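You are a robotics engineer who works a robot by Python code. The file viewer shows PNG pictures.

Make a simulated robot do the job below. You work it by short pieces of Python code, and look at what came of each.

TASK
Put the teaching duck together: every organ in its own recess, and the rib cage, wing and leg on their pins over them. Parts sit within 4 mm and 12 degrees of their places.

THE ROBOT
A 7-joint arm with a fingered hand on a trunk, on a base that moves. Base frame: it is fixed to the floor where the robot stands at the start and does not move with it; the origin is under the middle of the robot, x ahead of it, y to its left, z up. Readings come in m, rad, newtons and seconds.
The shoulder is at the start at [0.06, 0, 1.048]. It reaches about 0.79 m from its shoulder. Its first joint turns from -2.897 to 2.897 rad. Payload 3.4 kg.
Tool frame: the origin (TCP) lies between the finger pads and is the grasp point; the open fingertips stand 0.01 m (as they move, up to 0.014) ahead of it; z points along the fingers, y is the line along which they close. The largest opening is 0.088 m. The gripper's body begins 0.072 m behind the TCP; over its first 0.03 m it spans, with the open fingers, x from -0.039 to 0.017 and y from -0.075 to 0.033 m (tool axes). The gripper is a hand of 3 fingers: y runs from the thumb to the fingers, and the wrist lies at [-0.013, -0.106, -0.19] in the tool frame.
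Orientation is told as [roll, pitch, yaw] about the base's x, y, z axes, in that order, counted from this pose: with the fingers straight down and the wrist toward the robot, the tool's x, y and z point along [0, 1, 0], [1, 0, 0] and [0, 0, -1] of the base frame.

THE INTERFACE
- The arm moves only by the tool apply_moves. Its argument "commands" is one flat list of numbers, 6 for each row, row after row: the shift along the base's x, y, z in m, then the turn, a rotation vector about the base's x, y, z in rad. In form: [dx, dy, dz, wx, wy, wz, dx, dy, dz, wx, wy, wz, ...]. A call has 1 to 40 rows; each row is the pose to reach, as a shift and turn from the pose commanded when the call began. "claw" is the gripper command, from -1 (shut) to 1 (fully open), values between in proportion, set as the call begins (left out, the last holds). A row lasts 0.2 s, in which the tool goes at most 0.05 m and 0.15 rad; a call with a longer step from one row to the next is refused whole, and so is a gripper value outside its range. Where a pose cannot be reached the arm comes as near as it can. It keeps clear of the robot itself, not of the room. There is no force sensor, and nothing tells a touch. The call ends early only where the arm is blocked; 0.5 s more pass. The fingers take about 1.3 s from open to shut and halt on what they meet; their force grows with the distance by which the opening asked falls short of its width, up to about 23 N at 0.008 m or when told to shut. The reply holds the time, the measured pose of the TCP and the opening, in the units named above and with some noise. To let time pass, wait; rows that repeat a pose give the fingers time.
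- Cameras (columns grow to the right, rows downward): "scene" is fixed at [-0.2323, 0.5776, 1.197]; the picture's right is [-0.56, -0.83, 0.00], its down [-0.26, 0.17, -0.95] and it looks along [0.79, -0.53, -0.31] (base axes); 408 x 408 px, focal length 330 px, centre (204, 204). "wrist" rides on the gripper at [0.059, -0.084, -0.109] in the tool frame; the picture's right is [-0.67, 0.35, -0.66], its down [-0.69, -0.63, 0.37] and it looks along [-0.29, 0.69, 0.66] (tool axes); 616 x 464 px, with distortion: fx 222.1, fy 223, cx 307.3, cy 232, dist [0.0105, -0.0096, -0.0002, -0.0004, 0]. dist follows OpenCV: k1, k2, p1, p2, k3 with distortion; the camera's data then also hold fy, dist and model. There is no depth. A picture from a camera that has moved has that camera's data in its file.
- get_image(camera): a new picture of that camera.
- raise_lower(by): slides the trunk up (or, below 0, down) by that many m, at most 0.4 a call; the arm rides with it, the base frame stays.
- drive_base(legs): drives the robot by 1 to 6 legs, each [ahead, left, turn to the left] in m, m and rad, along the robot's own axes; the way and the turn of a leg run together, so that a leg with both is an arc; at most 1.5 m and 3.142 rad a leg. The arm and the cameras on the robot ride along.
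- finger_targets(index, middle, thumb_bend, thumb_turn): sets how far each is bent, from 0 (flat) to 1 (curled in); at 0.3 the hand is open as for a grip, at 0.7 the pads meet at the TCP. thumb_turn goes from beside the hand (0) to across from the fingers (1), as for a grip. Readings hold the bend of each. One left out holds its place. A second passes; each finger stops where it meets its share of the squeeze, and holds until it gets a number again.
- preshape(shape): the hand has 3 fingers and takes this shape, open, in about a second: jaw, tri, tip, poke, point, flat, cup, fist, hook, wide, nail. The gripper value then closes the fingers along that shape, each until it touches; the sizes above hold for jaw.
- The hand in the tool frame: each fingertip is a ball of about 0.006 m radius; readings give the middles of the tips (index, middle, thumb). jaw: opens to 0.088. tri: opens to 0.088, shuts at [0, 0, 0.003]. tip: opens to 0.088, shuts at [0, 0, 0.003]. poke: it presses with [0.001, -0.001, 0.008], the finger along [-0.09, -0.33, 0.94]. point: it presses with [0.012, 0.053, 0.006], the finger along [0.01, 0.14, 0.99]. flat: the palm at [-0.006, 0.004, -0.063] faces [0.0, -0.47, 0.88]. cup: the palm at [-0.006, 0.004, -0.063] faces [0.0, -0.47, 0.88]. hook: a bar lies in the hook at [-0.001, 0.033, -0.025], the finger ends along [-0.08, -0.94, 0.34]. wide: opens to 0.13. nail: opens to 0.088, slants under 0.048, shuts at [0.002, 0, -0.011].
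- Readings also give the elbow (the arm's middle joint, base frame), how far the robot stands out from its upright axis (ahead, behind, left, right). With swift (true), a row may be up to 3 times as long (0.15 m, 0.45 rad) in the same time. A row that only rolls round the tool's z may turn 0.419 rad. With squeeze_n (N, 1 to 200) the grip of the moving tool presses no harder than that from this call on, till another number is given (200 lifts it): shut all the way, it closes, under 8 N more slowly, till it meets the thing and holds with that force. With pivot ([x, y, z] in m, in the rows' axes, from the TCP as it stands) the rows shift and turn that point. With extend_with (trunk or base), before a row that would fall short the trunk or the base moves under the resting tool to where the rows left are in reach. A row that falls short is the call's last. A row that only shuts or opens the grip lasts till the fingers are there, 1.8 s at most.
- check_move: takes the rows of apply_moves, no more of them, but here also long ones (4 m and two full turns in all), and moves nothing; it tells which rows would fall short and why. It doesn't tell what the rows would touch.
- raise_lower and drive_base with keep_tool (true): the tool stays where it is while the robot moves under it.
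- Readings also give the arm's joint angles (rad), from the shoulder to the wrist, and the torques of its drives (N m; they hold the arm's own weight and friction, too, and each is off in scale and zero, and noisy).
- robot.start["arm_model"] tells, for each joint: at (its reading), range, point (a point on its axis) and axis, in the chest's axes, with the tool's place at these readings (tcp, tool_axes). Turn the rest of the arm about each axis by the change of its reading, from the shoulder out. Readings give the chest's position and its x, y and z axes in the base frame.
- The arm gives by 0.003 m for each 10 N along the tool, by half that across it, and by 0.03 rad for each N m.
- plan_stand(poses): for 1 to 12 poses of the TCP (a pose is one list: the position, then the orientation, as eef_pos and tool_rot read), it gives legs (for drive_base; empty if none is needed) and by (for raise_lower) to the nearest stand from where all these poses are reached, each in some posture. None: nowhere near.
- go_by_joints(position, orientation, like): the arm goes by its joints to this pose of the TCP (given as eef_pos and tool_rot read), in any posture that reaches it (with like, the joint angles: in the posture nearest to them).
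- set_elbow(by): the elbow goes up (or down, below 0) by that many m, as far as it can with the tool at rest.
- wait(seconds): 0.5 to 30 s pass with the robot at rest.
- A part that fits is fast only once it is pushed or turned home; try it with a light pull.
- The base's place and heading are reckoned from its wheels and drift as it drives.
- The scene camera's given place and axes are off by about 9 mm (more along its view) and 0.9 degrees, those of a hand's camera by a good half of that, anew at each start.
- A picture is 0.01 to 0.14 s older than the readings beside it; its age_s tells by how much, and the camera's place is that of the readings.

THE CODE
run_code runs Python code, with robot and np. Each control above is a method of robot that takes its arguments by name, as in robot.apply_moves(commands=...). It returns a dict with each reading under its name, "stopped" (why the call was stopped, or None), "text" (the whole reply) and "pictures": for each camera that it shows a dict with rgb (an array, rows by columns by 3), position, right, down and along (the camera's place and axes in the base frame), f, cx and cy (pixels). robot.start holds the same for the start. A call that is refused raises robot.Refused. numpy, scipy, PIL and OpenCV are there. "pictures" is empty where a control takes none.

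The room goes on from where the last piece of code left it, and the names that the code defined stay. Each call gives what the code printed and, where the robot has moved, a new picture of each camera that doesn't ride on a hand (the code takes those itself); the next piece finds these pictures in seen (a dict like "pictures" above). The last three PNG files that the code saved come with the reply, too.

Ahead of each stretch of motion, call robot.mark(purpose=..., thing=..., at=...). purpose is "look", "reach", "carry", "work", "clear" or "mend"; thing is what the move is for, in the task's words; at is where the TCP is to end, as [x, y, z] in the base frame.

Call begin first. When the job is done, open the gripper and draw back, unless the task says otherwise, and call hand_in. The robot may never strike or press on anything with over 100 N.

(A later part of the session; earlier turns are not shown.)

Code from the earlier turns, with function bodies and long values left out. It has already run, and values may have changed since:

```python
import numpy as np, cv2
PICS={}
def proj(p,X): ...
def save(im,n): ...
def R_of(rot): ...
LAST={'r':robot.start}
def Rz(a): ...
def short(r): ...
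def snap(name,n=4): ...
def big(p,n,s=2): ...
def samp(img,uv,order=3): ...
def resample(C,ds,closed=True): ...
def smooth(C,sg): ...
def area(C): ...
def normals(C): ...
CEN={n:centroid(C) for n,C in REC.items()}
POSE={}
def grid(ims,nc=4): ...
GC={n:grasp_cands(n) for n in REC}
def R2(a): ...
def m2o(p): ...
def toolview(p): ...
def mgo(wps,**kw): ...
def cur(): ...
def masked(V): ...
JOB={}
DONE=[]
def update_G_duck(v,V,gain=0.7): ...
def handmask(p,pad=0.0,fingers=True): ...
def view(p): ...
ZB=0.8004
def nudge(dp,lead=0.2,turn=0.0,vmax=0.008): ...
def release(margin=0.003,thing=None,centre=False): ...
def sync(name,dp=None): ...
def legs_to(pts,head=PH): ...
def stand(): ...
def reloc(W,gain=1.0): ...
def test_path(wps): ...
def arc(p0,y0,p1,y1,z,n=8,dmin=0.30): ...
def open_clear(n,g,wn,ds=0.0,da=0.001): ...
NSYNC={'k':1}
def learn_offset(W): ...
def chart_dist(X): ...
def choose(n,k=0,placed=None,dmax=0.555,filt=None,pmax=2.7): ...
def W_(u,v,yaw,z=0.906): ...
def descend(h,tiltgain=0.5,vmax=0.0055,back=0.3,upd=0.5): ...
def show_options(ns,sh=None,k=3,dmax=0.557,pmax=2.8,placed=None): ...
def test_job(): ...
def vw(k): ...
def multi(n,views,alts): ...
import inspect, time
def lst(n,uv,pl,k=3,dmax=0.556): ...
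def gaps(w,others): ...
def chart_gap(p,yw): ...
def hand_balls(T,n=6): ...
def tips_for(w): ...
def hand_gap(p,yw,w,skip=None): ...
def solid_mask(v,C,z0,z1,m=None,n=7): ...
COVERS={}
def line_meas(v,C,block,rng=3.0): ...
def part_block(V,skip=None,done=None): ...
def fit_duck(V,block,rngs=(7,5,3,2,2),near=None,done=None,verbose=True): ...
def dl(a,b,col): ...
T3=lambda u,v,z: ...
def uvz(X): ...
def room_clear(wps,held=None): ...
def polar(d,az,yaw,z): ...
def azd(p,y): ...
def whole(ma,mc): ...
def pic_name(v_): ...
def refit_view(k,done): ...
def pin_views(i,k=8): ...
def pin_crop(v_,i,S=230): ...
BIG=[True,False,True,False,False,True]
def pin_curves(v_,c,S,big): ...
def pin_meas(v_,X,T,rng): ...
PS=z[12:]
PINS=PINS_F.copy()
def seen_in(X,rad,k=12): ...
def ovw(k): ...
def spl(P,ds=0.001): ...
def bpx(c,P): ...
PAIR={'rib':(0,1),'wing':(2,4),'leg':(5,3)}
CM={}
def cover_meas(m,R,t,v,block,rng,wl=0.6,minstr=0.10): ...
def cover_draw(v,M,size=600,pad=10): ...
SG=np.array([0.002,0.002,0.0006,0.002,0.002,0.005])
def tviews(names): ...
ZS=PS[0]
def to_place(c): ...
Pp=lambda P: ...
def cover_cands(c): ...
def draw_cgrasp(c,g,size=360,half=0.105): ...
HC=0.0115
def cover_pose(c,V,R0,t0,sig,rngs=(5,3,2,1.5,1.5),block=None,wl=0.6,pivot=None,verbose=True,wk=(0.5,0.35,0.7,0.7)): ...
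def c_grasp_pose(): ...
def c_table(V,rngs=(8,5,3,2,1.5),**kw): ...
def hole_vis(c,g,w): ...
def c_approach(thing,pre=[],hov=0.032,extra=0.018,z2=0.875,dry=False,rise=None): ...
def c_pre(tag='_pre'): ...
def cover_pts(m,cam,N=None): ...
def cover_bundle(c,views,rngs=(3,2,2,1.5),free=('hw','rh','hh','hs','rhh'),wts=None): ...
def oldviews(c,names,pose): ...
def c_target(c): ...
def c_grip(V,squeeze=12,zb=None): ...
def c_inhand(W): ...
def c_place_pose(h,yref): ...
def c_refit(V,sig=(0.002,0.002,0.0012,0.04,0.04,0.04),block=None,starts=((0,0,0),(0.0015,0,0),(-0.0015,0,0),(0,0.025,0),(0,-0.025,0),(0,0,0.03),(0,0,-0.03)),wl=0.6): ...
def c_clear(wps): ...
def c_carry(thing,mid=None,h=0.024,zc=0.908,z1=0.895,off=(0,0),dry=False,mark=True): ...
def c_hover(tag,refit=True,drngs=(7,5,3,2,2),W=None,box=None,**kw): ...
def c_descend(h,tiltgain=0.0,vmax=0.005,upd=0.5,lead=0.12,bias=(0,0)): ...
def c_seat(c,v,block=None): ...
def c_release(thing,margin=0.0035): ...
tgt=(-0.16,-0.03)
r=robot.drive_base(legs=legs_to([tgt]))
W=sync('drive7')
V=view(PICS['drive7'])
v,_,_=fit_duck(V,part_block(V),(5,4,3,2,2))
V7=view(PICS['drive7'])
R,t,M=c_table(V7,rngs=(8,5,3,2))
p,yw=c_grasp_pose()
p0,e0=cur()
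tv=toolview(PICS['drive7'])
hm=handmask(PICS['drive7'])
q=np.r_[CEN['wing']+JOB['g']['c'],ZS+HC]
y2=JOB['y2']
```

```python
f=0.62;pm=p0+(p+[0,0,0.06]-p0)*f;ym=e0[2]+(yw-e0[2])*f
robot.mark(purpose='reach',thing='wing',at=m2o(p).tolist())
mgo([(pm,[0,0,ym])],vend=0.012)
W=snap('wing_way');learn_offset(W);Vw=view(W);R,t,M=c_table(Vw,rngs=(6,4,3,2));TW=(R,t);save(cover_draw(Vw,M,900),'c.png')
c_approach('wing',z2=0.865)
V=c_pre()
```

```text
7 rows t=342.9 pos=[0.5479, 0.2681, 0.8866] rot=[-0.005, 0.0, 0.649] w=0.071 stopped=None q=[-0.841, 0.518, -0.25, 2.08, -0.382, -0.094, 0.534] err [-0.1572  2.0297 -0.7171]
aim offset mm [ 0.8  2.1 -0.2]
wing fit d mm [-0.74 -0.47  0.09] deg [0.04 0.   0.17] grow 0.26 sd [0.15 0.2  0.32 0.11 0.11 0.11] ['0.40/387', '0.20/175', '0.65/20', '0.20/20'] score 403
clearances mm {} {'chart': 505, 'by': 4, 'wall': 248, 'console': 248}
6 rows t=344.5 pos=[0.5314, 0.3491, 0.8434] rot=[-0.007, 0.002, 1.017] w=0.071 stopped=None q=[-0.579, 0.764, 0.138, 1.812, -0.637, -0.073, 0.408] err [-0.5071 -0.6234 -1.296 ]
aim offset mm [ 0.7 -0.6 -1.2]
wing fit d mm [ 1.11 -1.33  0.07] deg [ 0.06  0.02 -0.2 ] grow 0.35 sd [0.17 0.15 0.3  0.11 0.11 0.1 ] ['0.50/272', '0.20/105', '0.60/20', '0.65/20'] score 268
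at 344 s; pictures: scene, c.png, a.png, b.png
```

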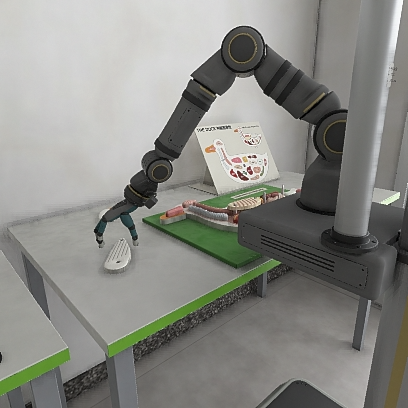

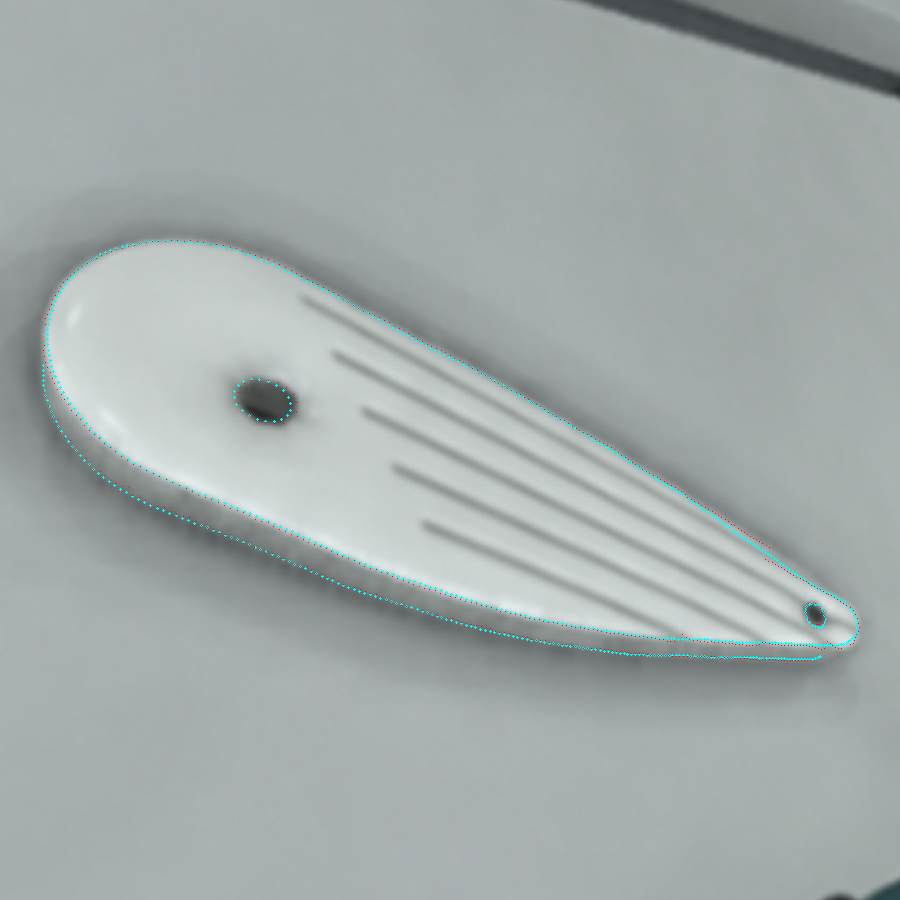

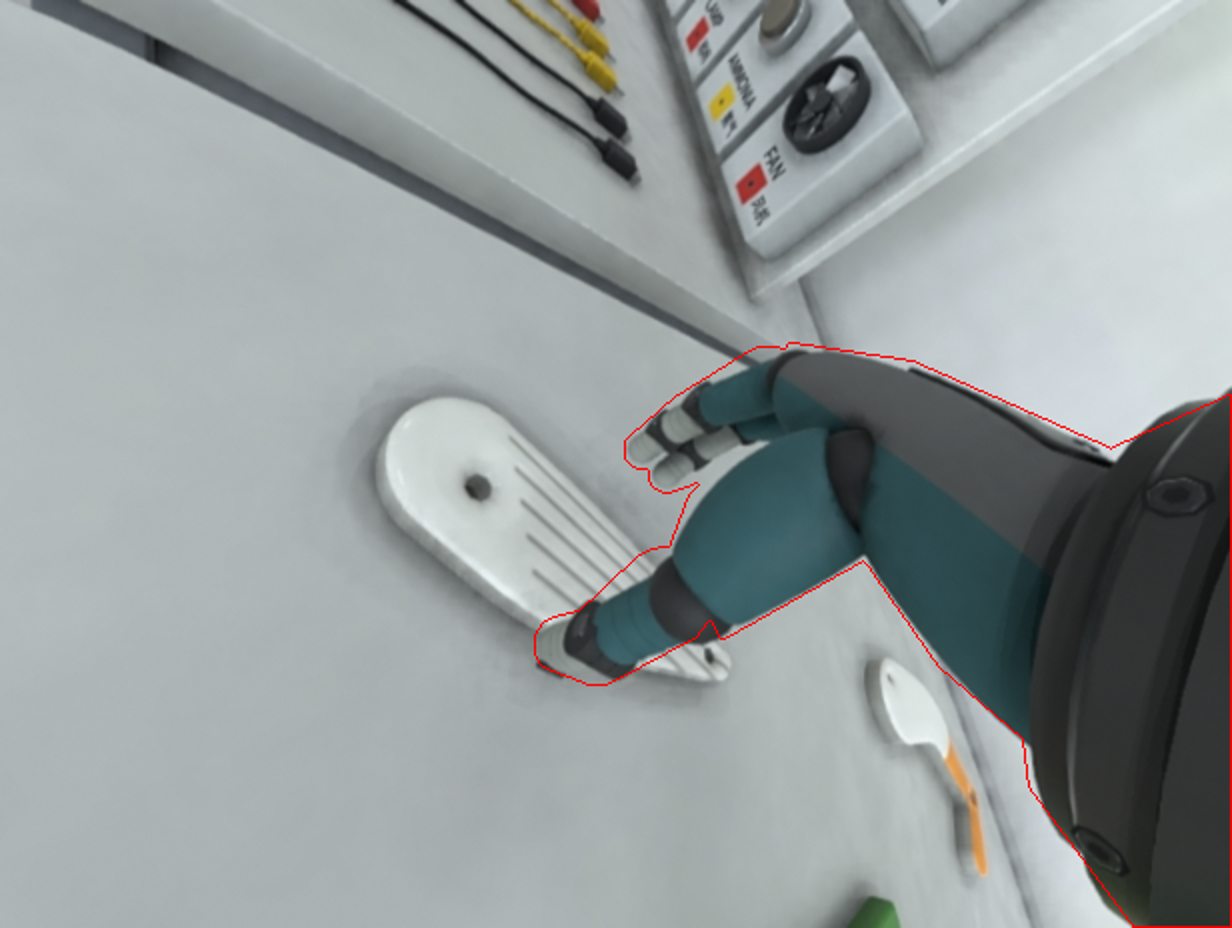

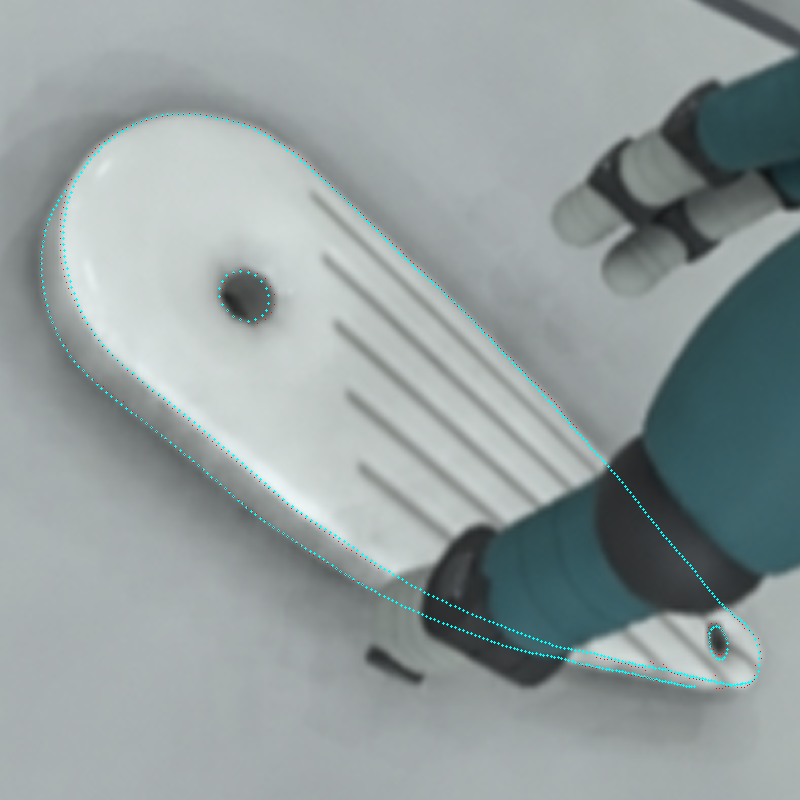

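```python
src=inspect.getsource(cover_meas).replace("    q=g*pk*","    if m.get('pol'): pk[K==0]&=gv[K==0,:,0]<0\n    q=g*pk*");exec(src)
m=CM['wing'];m.update(pol=True,hh=0.0115,hs=0.0115,rh=0.0035,rhh=0.003,hw=0.011);m['C']=resample(smooth(m['C'],2.0),0.001);m['C']=m['C']+0.0003*normals(m['C'])
old=oldviews('wing',['kidney_pre','heart_pre','tongue_hover','pancreas_pre','drive7'],POSE['wing'])
vs=[(V,V['hm'],*JOB['tab'],SG),(Vw,Vw['hm'],*TW,SG)]+old
RTs,Ms=cover_bundle('wing',vs,rngs=(4,3,2,2,1.5),wts=[1.3,1.3,0.7,0.7,0.7,0.7,1]);save(grid([cover_draw(v_[0],M,600) for v_,M in zip(vs,Ms) if M][:7:1],3),'a.png');VS_wing=[(v_[0],v_[1],*rt,SG) for v_,rt in zip(vs,RTs)]
print([(rt[1][2]-ZB).round(4) for rt in RTs])
```

```text
wing {'hw': 10.6, 'rh': 4.23, 'hh': 11.26, 'hs': 11.17, 'rhh': 2.31} r [4.78 3.3 ] H [[-12.5, 44.4], [19.5, -80.1]] gap 128.61 (pins 128.75)
   wing_pre [ 3.3 -1.   0.6  0.2 -0.2  1.4] ['0.10/275', '0.10/105', '0.10/20', '0.10/20']
   wing_way [ 3.3 -0.9  0.4  0.2 -0.6 -0.3] ['0.10/391', '0.20/176', '0.10/20', '0.10/20']
   kidney_pre [ 2.7 -1.3  0.3 -0.  -0.1 -0.1] ['0.10/381', '0.70/172', '0.35/20', '0.30/19']
   heart_pre [ 3.  -1.3  0.1  0.1  0.5 -0.7] ['0.10/115', '0.30/50', '0.10/20', '-']
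   tongue_hover [ 2.2 -0.7  0.  -0.1 -0.   0.5] ['0.20/43', '0.10/18', '-', '0.30/19']
   pancreas_pre [-1.4  2.1 -0.1  0.  -0.  -0.5] ['0.10/65', '0.60/29', '-', '1.00/12']
   drive7 [ 2.3 -0.9  0.  -0.4 -0.2  1.4] ['0.20/165', '0.10/87', '-', '0.15/20']
[np.float64(0.0007), np.float64(0.0005), np.float64(0.0006), np.float64(0.0004), np.float64(0.0001), np.float64(-0.0001), np.float64(0.0001)]
at 344 s; pictures: a.png
```

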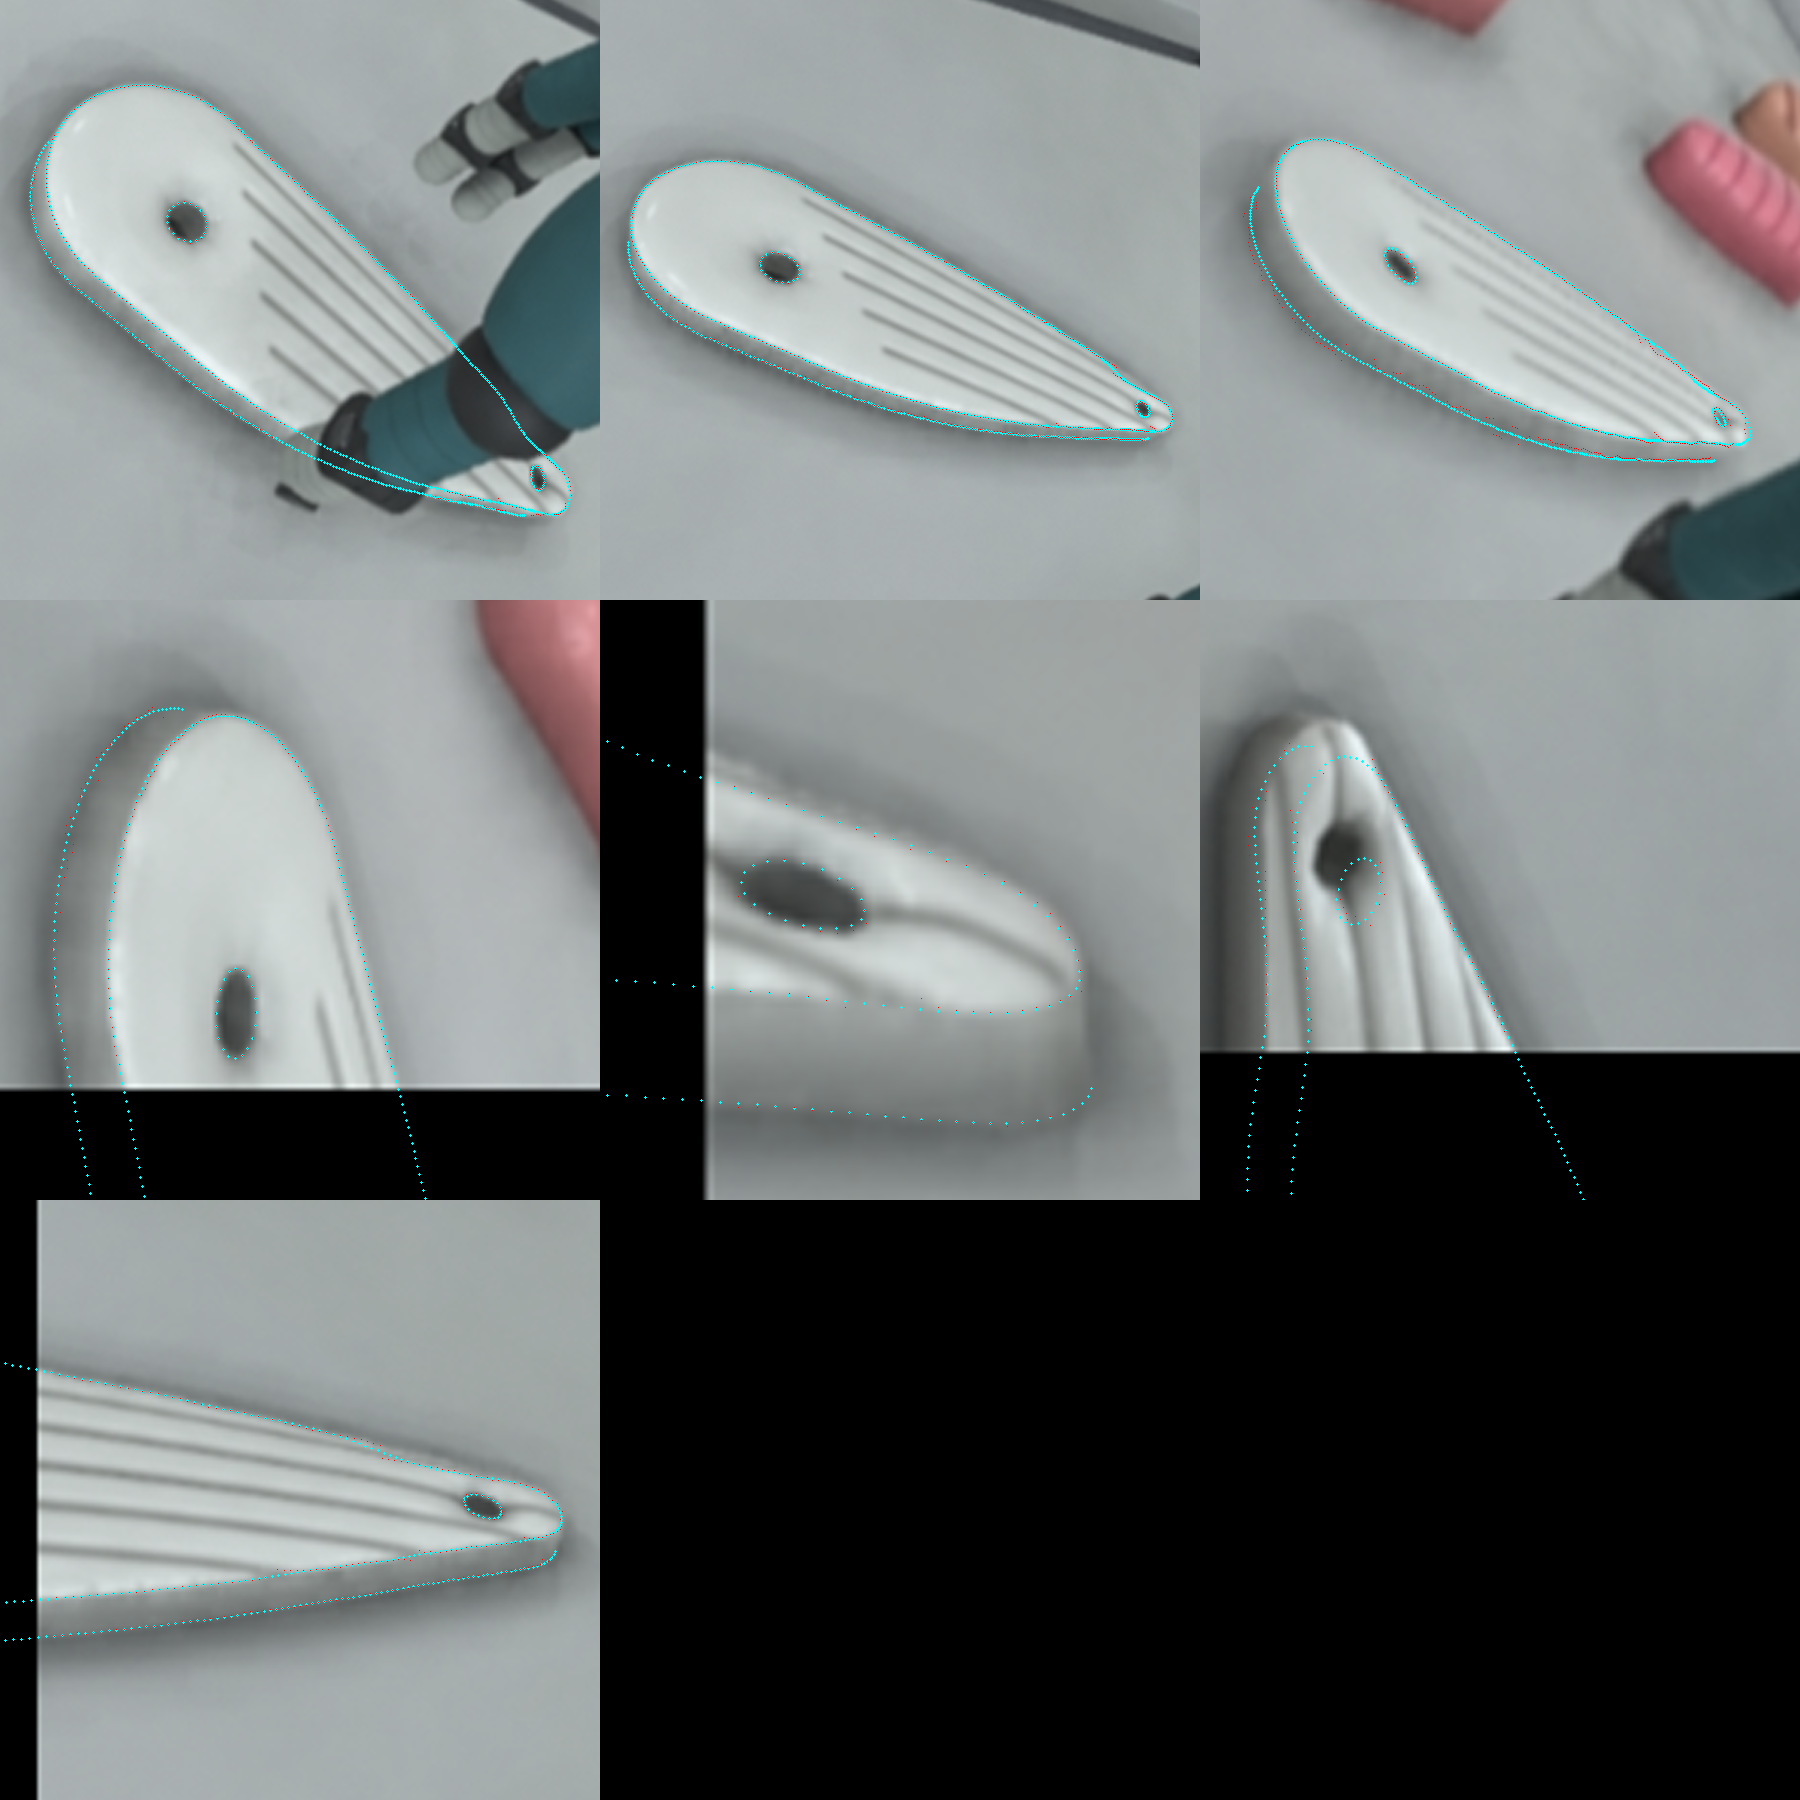

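```python
m=CM['wing'];hull=cv2.convexHull((m['C']*1e5).astype(np.float32))[:,0]/1e5;C=resample(smooth(resample(hull.astype(float),0.001),1.0),0.001);m['C']=C if area(C)>0 else C[::-1]
vs=[x for i,x in enumerate(VS_wing) if i!=5]
RTs,Ms=cover_bundle('wing',vs,rngs=(2,1.5,1.5),wts=[1.3,1.3,0.5,0.7,0.7,1]);save(grid([cover_draw(v_[0],M,600) for v_,M in zip(vs,Ms) if M],3),'a.png')
def recentre(c,RTs):
    ce,th=to_place(c);return [(R@Rz(th),R@np.r_[ce,0]+t) for R,t in RTs]
RTs=recentre('wing',RTs);VS_wing=[(v_[0],v_[1],*rt,SG) for v_,rt in zip(vs,RTs)]
R,t=RTs[0];POSE['wing']=np.r_[t[:2],np.arctan2(R[1,0],R[0,0])];print(POSE['wing'],t[2]-ZB,CEN['wing'],CM['wing']['H'])
GC['wing']=cover_cands('wing');choose('wing',filt=lambda o:abs(o[1]['al']-0.14)<0.08);JOB['tab']=(R,t);print(open_clear('wing',JOB['g'],LAST['r']['width']));save(draw_cgrasp('wing',JOB['g'],500),'b.png')
```

```text
wing {'hw': 10.57, 'rh': 4.17, 'hh': 11.16, 'hs': 10.95, 'rhh': 2.27} r [4.77 3.3 ] H [[-13.5, 45.7], [18.5, -78.9]] gap 128.62 (pins 128.75)
   wing_pre [ 1.5 -0.   0.2 -0.  -0.   1.4] ['0.10/277', '0.10/104', '0.10/20', '0.10/20']
   wing_way [ 1.6 -0.   0.2  0.2 -0.6  0.9] ['0.10/390', '0.10/175', '0.10/20', '0.10/20']
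   kidney_pre [ 1.4 -0.1  0.2 -0.  -0.1  0.3] ['0.10/381', '0.80/173', '0.40/20', '0.30/19']
   heart_pre [ 1.4 -0.1  0.2  0.1  0.4 -0.4] ['0.10/115', '0.40/51', '0.10/20', '-']
   tongue_hover [ 1.6  0.   0.1 -0.1 -0.1  0.8] ['0.10/42', '0.10/19', '-', '0.30/19']
   drive7 [ 1.6 -0.   0.1 -0.3 -0.2  1.1] ['0.10/162', '0.10/87', '-', '0.15/20']
[0.5245 0.3515 0.896 ] 0.0009152573427192445 [ 0.5889 -0.2355] [[-0.0117  0.042 ]
 [ 0.0202 -0.0827]]
wing al 0.14 s 0.002 |c| 0.003 w 0.053 cost 0.5 dif 0.0003 yaws 1.04 0.14 wrist 0.40 0.35 clear 0.0237 [-0.   -0.03 -0.1 ] {'pin': 0.0237}
[ 9.7 10.   7.7]
at 344 s; pictures: a.png, b.png
```

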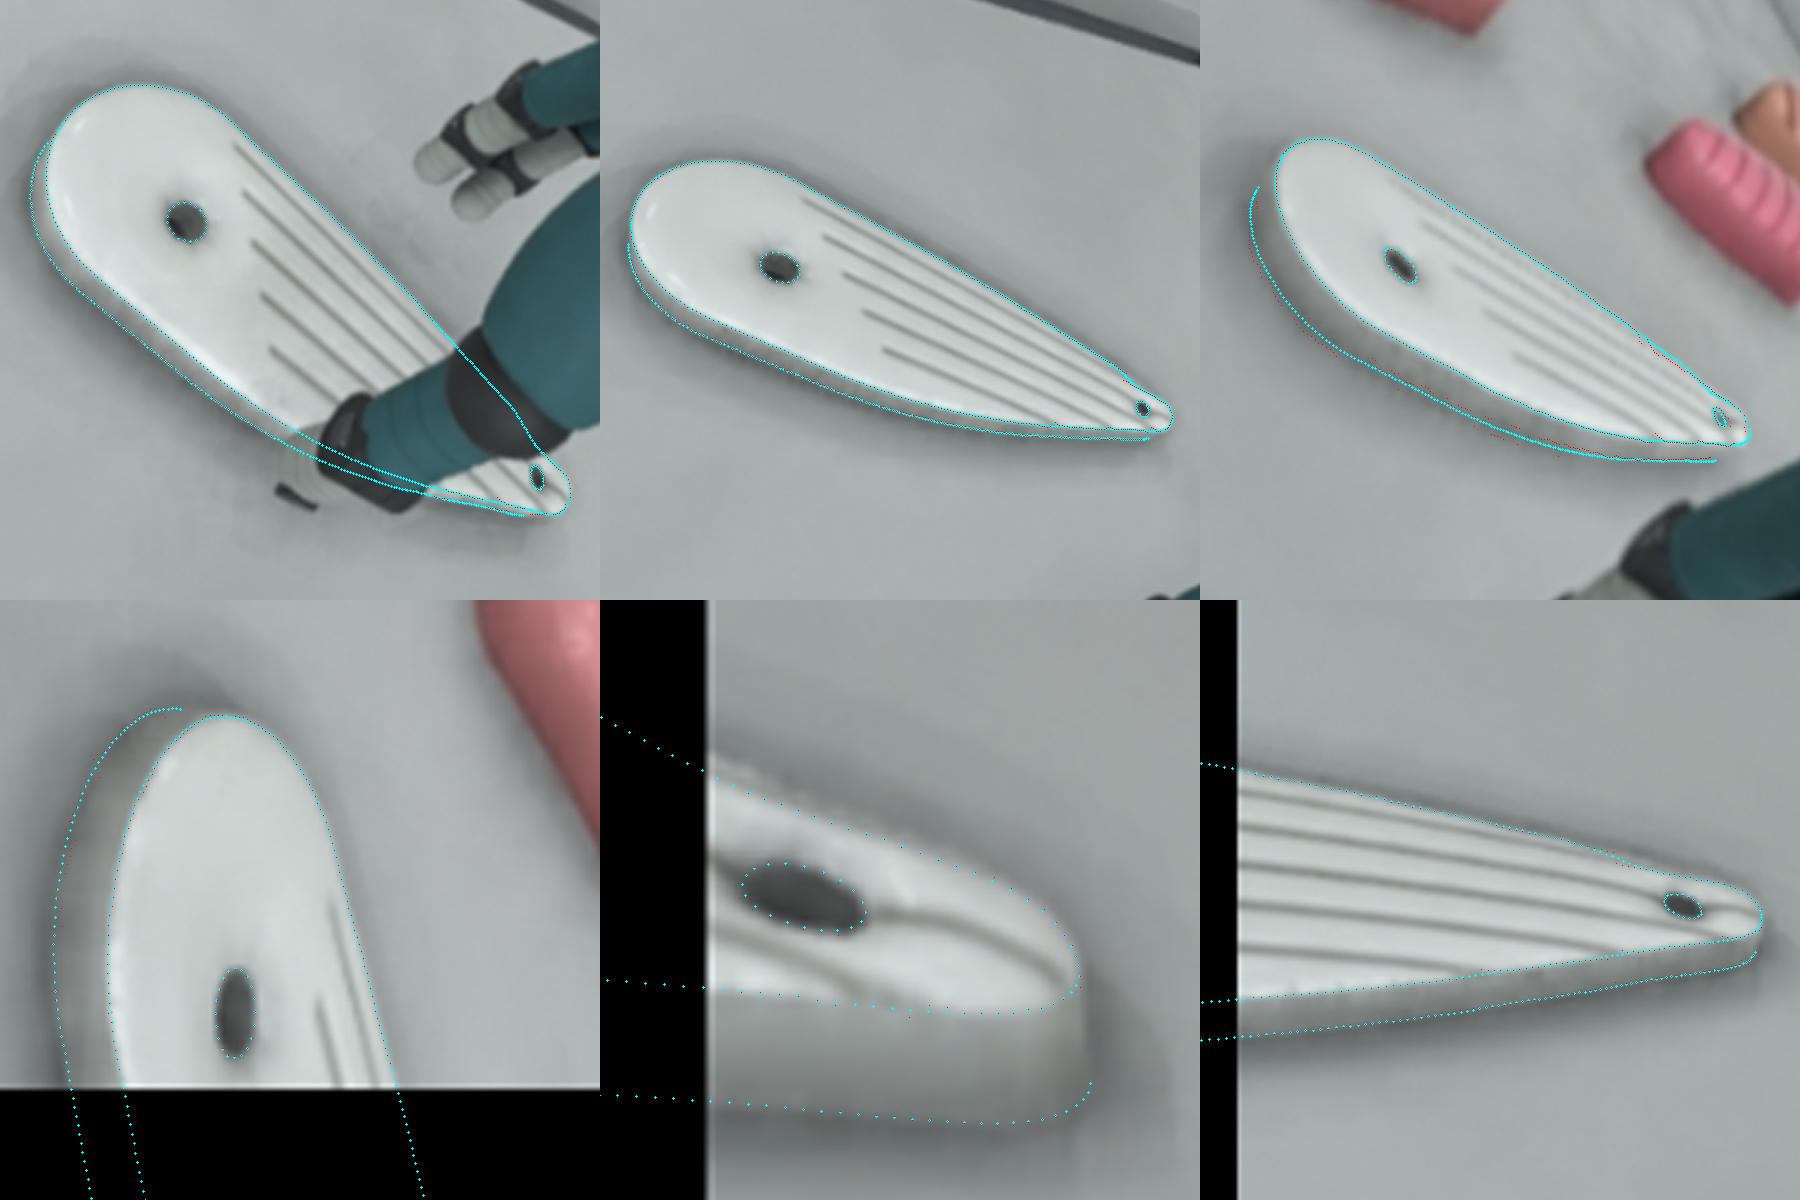

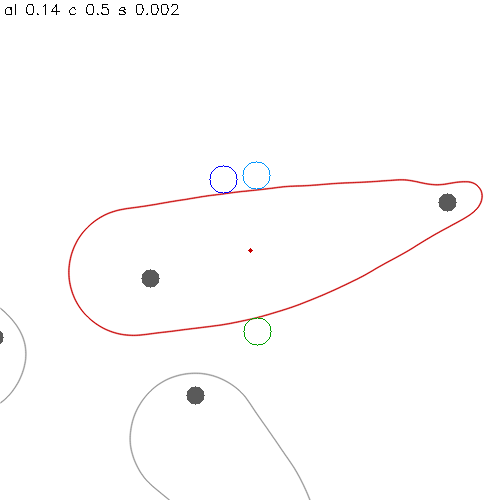

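```python
import inspect
print({k:(v if k!='tab' else '...') for k,v in JOB.items()})
print(cur())
```

```text
{'n': 'wing', 'g': {'al': np.float64(0.13962634015954636), 's': np.float64(0.0020000000000000226), 'c': array([-0.0019,  0.0017]), 'w': np.float64(0.053124999999999964), 'cost': np.float64(0.533837132849496), 'balls': array([[ 0.0297,  0.0112],
       [ 0.0314, -0.0027],
       [-0.0342, -0.0028]]), 'a': array([0.9903, 0.1392]), 'dif': np.float64(0.0002500000000000002), 'ns': (np.float64(-0.0049173982892418856), np.float64(-0.03002687931154577), np.float64(-0.09690257650795273)), 'cl': {'pin': np.float64(0.02371736091370156)}}, 'y1': np.float64(1.03564956092576), 'y2': np.float64(0.13962634015954645), 'tab': '...'}
(array([0.5226, 0.3524, 0.8435]), array([0.    , 0.    , 1.0349]))
at 344 s; pictures: none, as the robot has not moved
```

```python
Vg=c_grip(V,squeeze=12)
print(LAST['r']['width'])
```

```text
table z 0.8009 off [ 0.4 -0.3 -0.7]
3 rows t=345.4 pos=[0.5309, 0.3486, 0.8135] rot=[-0.005, 0.005, 1.025] w=0.071 stopped=None q=[-0.628, 0.852, 0.079, 1.775, -0.613, -0.138, 0.396] err [-0.8508 -0.6294  0.0693]
t=347.1 pos=[0.5308, 0.3486, 0.8136] rot=[-0.005, 0.005, 1.025] w=0.0489 stopped=None q=[-0.628, 0.852, 0.077, 1.775, -0.613, -0.138, 0.396] [[0.0051, 0.0289, 0.0021], [-0.0097, 0.0288, 0.0022], [0.0001, -0.0322, 0.0034]] expected w 0.0531
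wing fit d mm [-0.02 -0.02  0.65] deg [-0.01  0.02  0.01] grow 0.01 sd [0.15 0.16 0.26 0.17 0.16 0.11] ['0.10/258', '0.20/141', '0.10/20', '0.15/20'] score 372
origin in tool mm [-0.7 -1.4 11.5] turned deg 0.5
0.0489
at 347 s; pictures: scene, b.png
```

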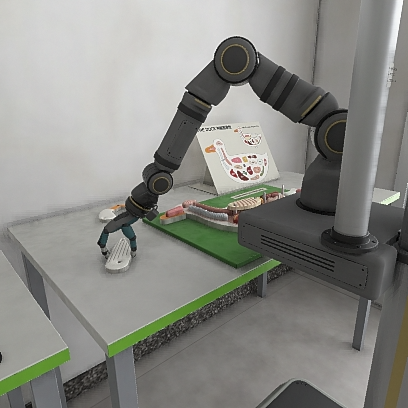

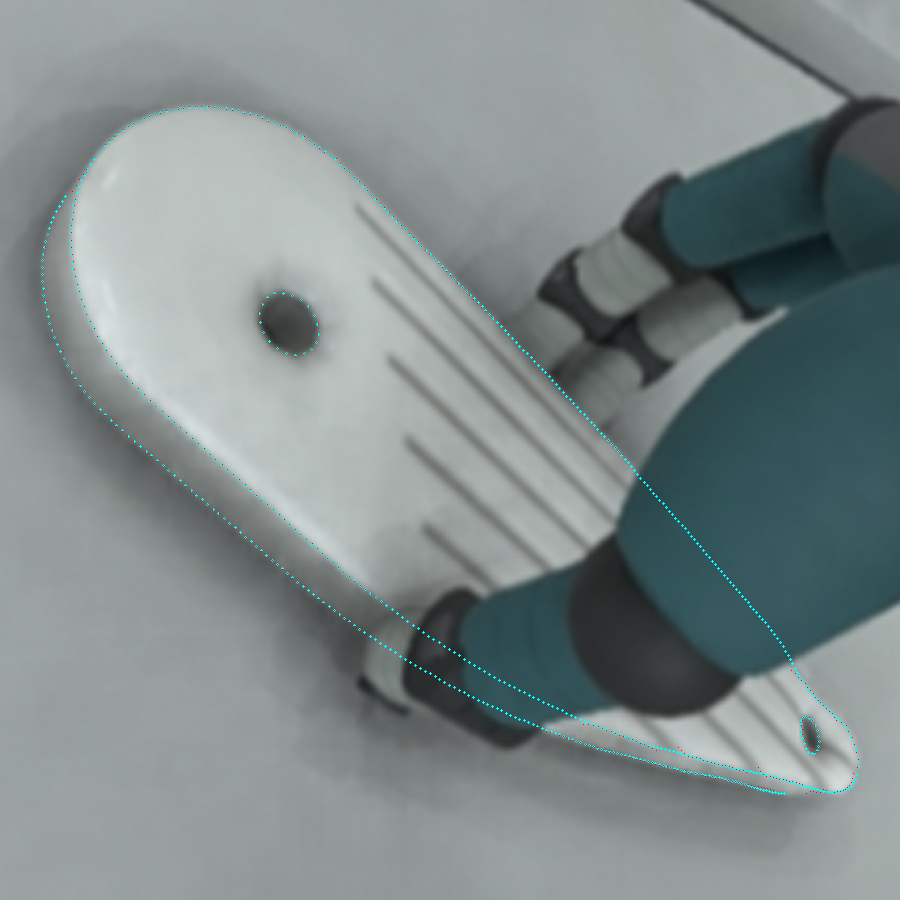

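```python
c_carry('wing',z1=0.893,zc=0.906,dry=True)
print(c_place_pose(0.024,JOB['y2']), cur())
```

```text
clearances mm {'pins': 6.3, 'rib': 13.3, 'leg': 42.0, 'organs': 24.2} {'chart': 194, 'by': 36, 'wall': 249, 'console': 249}
(array([ 0.5902, -0.2347,  0.8884]), np.float64(0.1332858950041168)) (array([0.5223, 0.3521, 0.8126]), array([0.    , 0.    , 1.0356]))
at 347 s; pictures: scene
```

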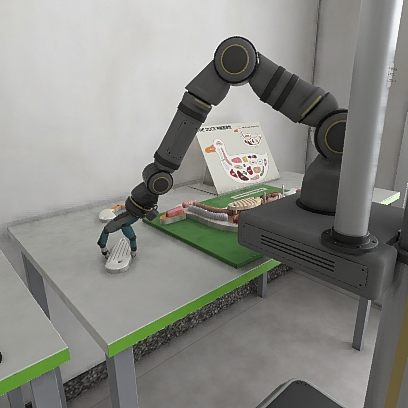

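```python
p,yw=c_place_pose(0.0,JOB['y2'])
robot.mark(purpose='carry',thing='wing',at=m2o(p).tolist())
r=nudge([0,0,0.02],lead=0.3,vmax=0.01)
Vl=view(snap('wing_lift'));Rh,th_,M=c_refit(Vl);print(LAST['r']['width'],LAST['r']['fingertips'])
save(cover_draw(Vl,M,800),'b.png')
```

```text
3 rows t=348.1 pos=[0.5306, 0.3493, 0.8323] rot=[-0.008, 0.003, 1.022] w=0.0479 stopped=None q=[-0.59, 0.796, 0.124, 1.799, -0.632, -0.096, 0.396] err [-1.1508  0.0706 -1.1307]
wing fit d mm [-0.01 -0.02  0.03] deg [-0.01  0.03  0.01] grow -0.03 sd [0.16 0.19 0.31 0.29 0.26 0.15] ['0.20/233', '0.10/145', '0.20/20', '0.15/20'] score 342
change in the hand (tool axes) mm [-0.2 -0.9 -0.4] deg [ 0.8 -0.1  0.4]
0.0479 [[0.0048, 0.0271, 0.0031], [-0.0101, 0.0282, 0.0029], [0.0, -0.0328, 0.0029]]
at 348 s; pictures: scene, b.png
```

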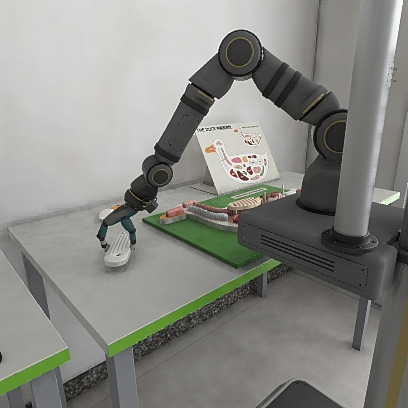

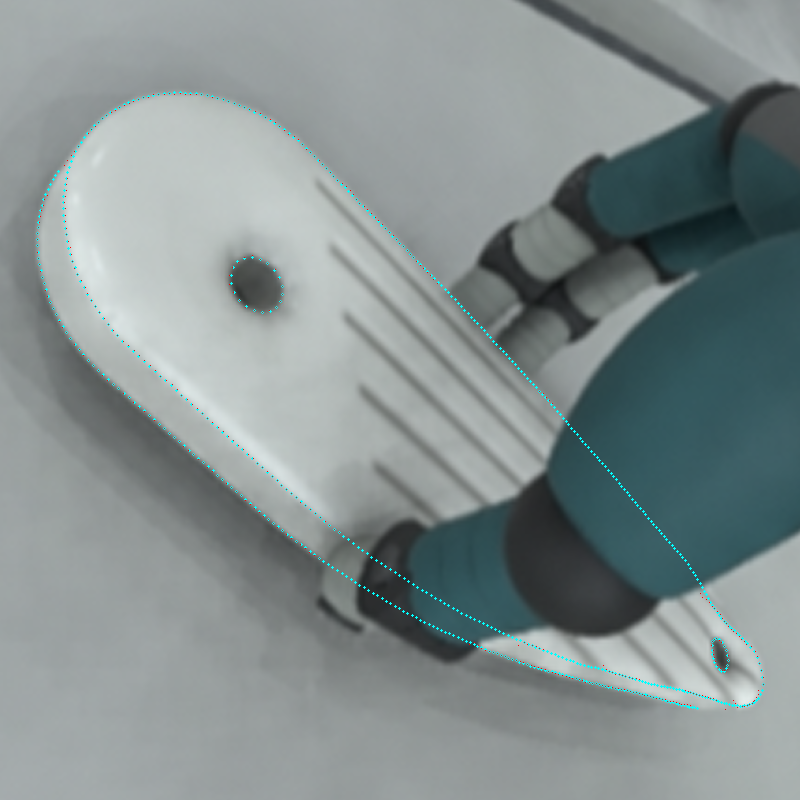

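```python
JOB['Rh'],JOB['th']=Rh,th_
r=c_carry('wing',z1=0.893,zc=0.906,mark=False)
v=c_hover('_hover',drngs=(7,5,3,2,2))
big(masked(JOB['V']),'a.png')
```

```text
clearances mm {'pins': 6.4, 'rib': 13.3, 'leg': 42.0, 'organs': 24.2} {'chart': 194, 'by': 0, 'wall': 249, 'console': 249}
20 rows t=353.3 pos=[0.592, -0.2368, 0.8884] rot=[0.0, 0.0, 0.13] w=0.0475 stopped=None q=[1.758, 0.939, 1.098, 2.059, -1.094, 0.281, -0.033] err [ 0.3026  1.3706 -0.3988]
[[0.0052, 0.0273, 0.0038], [-0.0101, 0.0282, 0.0029], [0.0, -0.0328, 0.0029]] elbow [0.2306, -0.259, 1.2534]
wing fit d mm [ 0.03  0.   -0.04] deg [-0.01 -0.03 -0.01] grow 0.13 sd [0.25 0.1  0.33 0.18 0.42 0.16] ['0.20/192', '0.30/145', '0.30/20', '0.20/20'] score 286
change in the hand (tool axes) mm [-0.2  0.1  0.1] deg [-0.   0.2 -0.5]
duck fit: d mm [ 0.85  0.35 -0.24] mrad [-0.   0.1  0.6] bias 0.00 -0.01 med 0.10 mm 0 61 sd [0.3  0.47 0.3  1.34 1.47 1.47]
holes - pins mm [[1.05, 1.21], [2.51, 1.73]] underside over the shoulders mm [23.7 22.6] turn deg 0.69 tilt [ 0.7 -0.4]
at 353 s; pictures: scene, b.png, a.png
```

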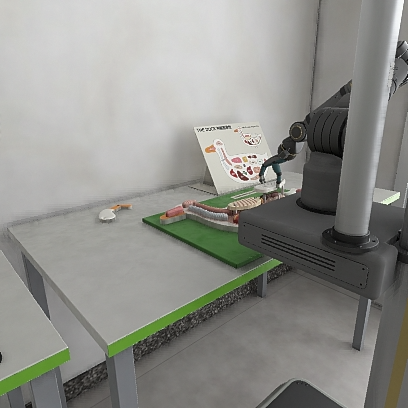

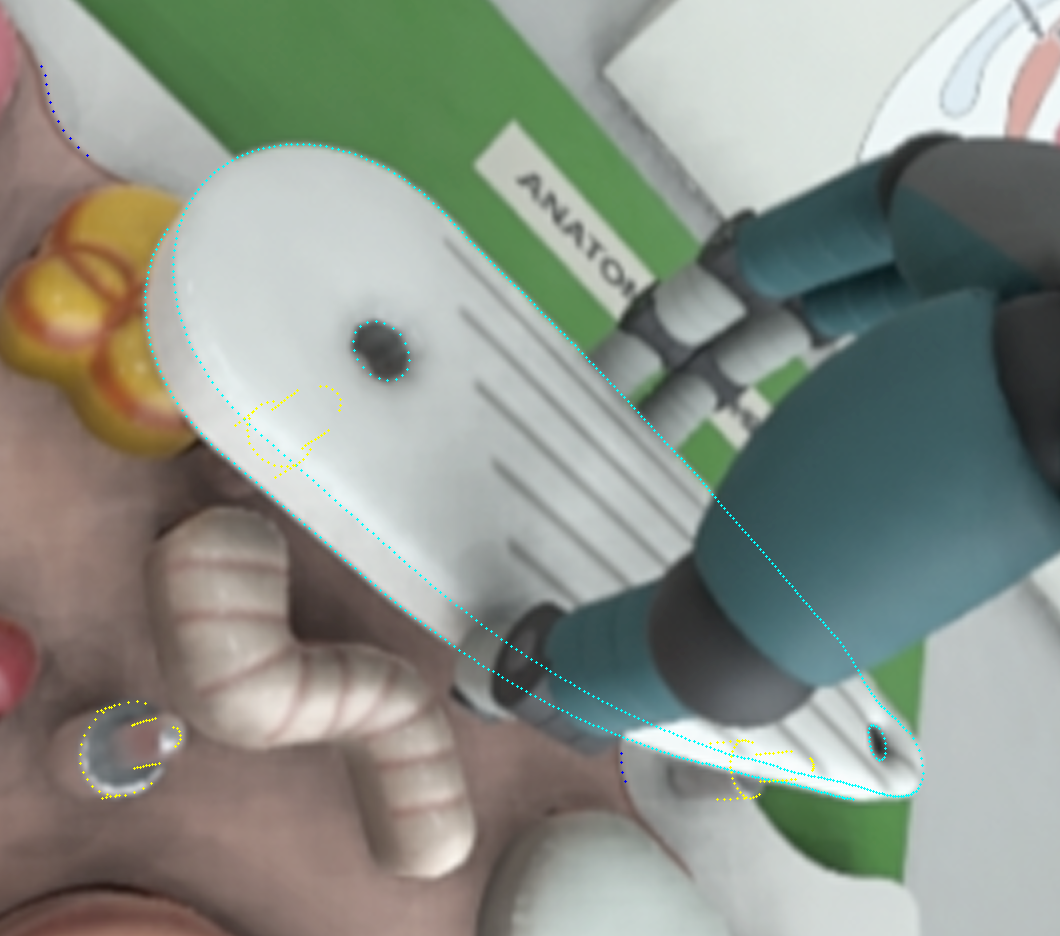

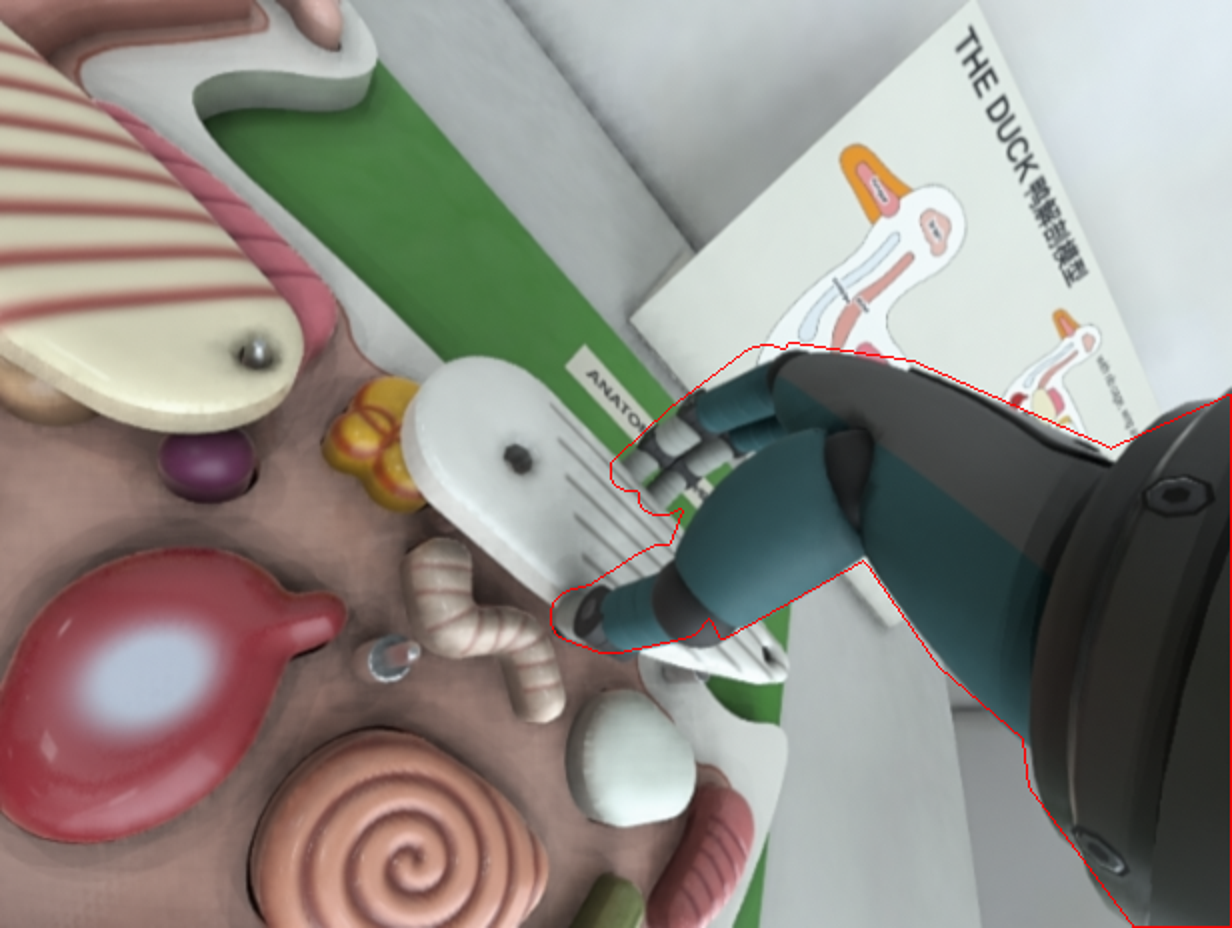

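```python
def pinzoom(v,ids,s=12,r=24):
    o=[]
    for i in ids:
        X_=pin_curves(v,PINS[i],PS,BIG[i])[0];U=proj(v,X_);c=U.mean(0).round().astype(int);lo=c-r
        M_=np.array([[s,0,(0.5-lo[0])*s-0.5],[0,s,(0.5-lo[1])*s-0.5]],float)
        im=cv2.warpAffine(v['rgb'],M_,(2*r*s,2*r*s),flags=cv2.INTER_CUBIC)
        for u in U: cv2.circle(im,tuple(((u-lo+0.5)*s-0.5).round().astype(int).tolist()),1,(255,255,0),-1)
        o.append(im)
    return np.hstack(o)
print(PINS,PAIR)
save(pinzoom(v,[3,PAIR['rib'][0],PAIR['rib'][1]]),'b.png')
```

```text
[[ 0.5321 -0.028 ]
 [ 0.5525 -0.1281]
 [ 0.5772 -0.1935]
 [ 0.5278 -0.2126]
 [ 0.609  -0.3183]
 [ 0.4006 -0.243 ]] {'rib': (0, 1), 'wing': (2, 4), 'leg': (5, 3)}
at 353 s; pictures: b.png
```

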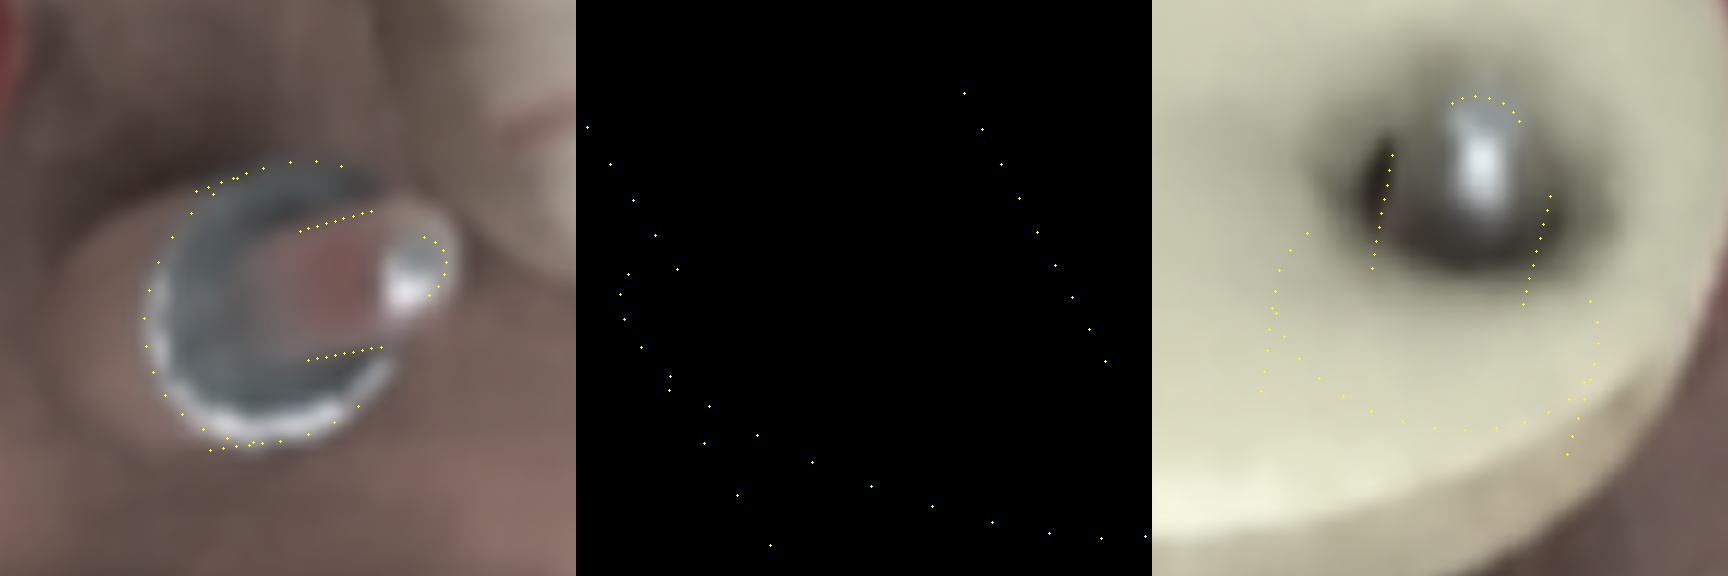

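```python
r=c_descend(0.0188,upd=0.7,lead=0.3)
v=c_hover('_low',drngs=(4,3,2,2),starts=((0,0,0),))
save(pinzoom(v,[3,1]),'c.png')
```

```text
G [0.0037 0.0051 0.0009] -0.0155
shift mm [-1.52 -1.44 -3.77] turn deg [-0.   -0.   -0.69]
2 rows t=354.0 pos=[0.5898, -0.2386, 0.8849] rot=[-0.002, -0.001, 0.113] w=0.0475 stopped=None q=[1.751, 0.922, 1.073, 2.07, -1.103, 0.253, -0.01] err [-0.3587  0.9896 -0.1301]
[[0.0052, 0.0273, 0.0038], [-0.0101, 0.0282, 0.0029], [0.0, -0.0328, 0.0029]]
wing fit d mm [-0.01 -0.    0.01] deg [ 0.01 -0.01 -0.  ] grow 0.09 sd [0.25 0.1  0.33 0.18 0.41 0.16] ['0.20/204', '0.30/145', '0.30/20', '0.20/20'] score 293
change in the hand (tool axes) mm [-0.  0.  0.] deg [-0.2 -0.   0. ]
duck fit: d mm [-0.34  0.67  0.09] mrad [ 0.2 -0.1 -0.3] bias 0.00 -0.01 med 0.08 mm 0 58 sd [0.32 0.55 0.34 1.33 1.47 1.6 ]
holes - pins mm [[-0.66, -0.11], [-1.21, -0.11]] underside over the shoulders mm [20.2 19.2] turn deg -0.23 tilt [ 0.4 -0.3]
at 354 s; pictures: scene, b.png, c.png
```

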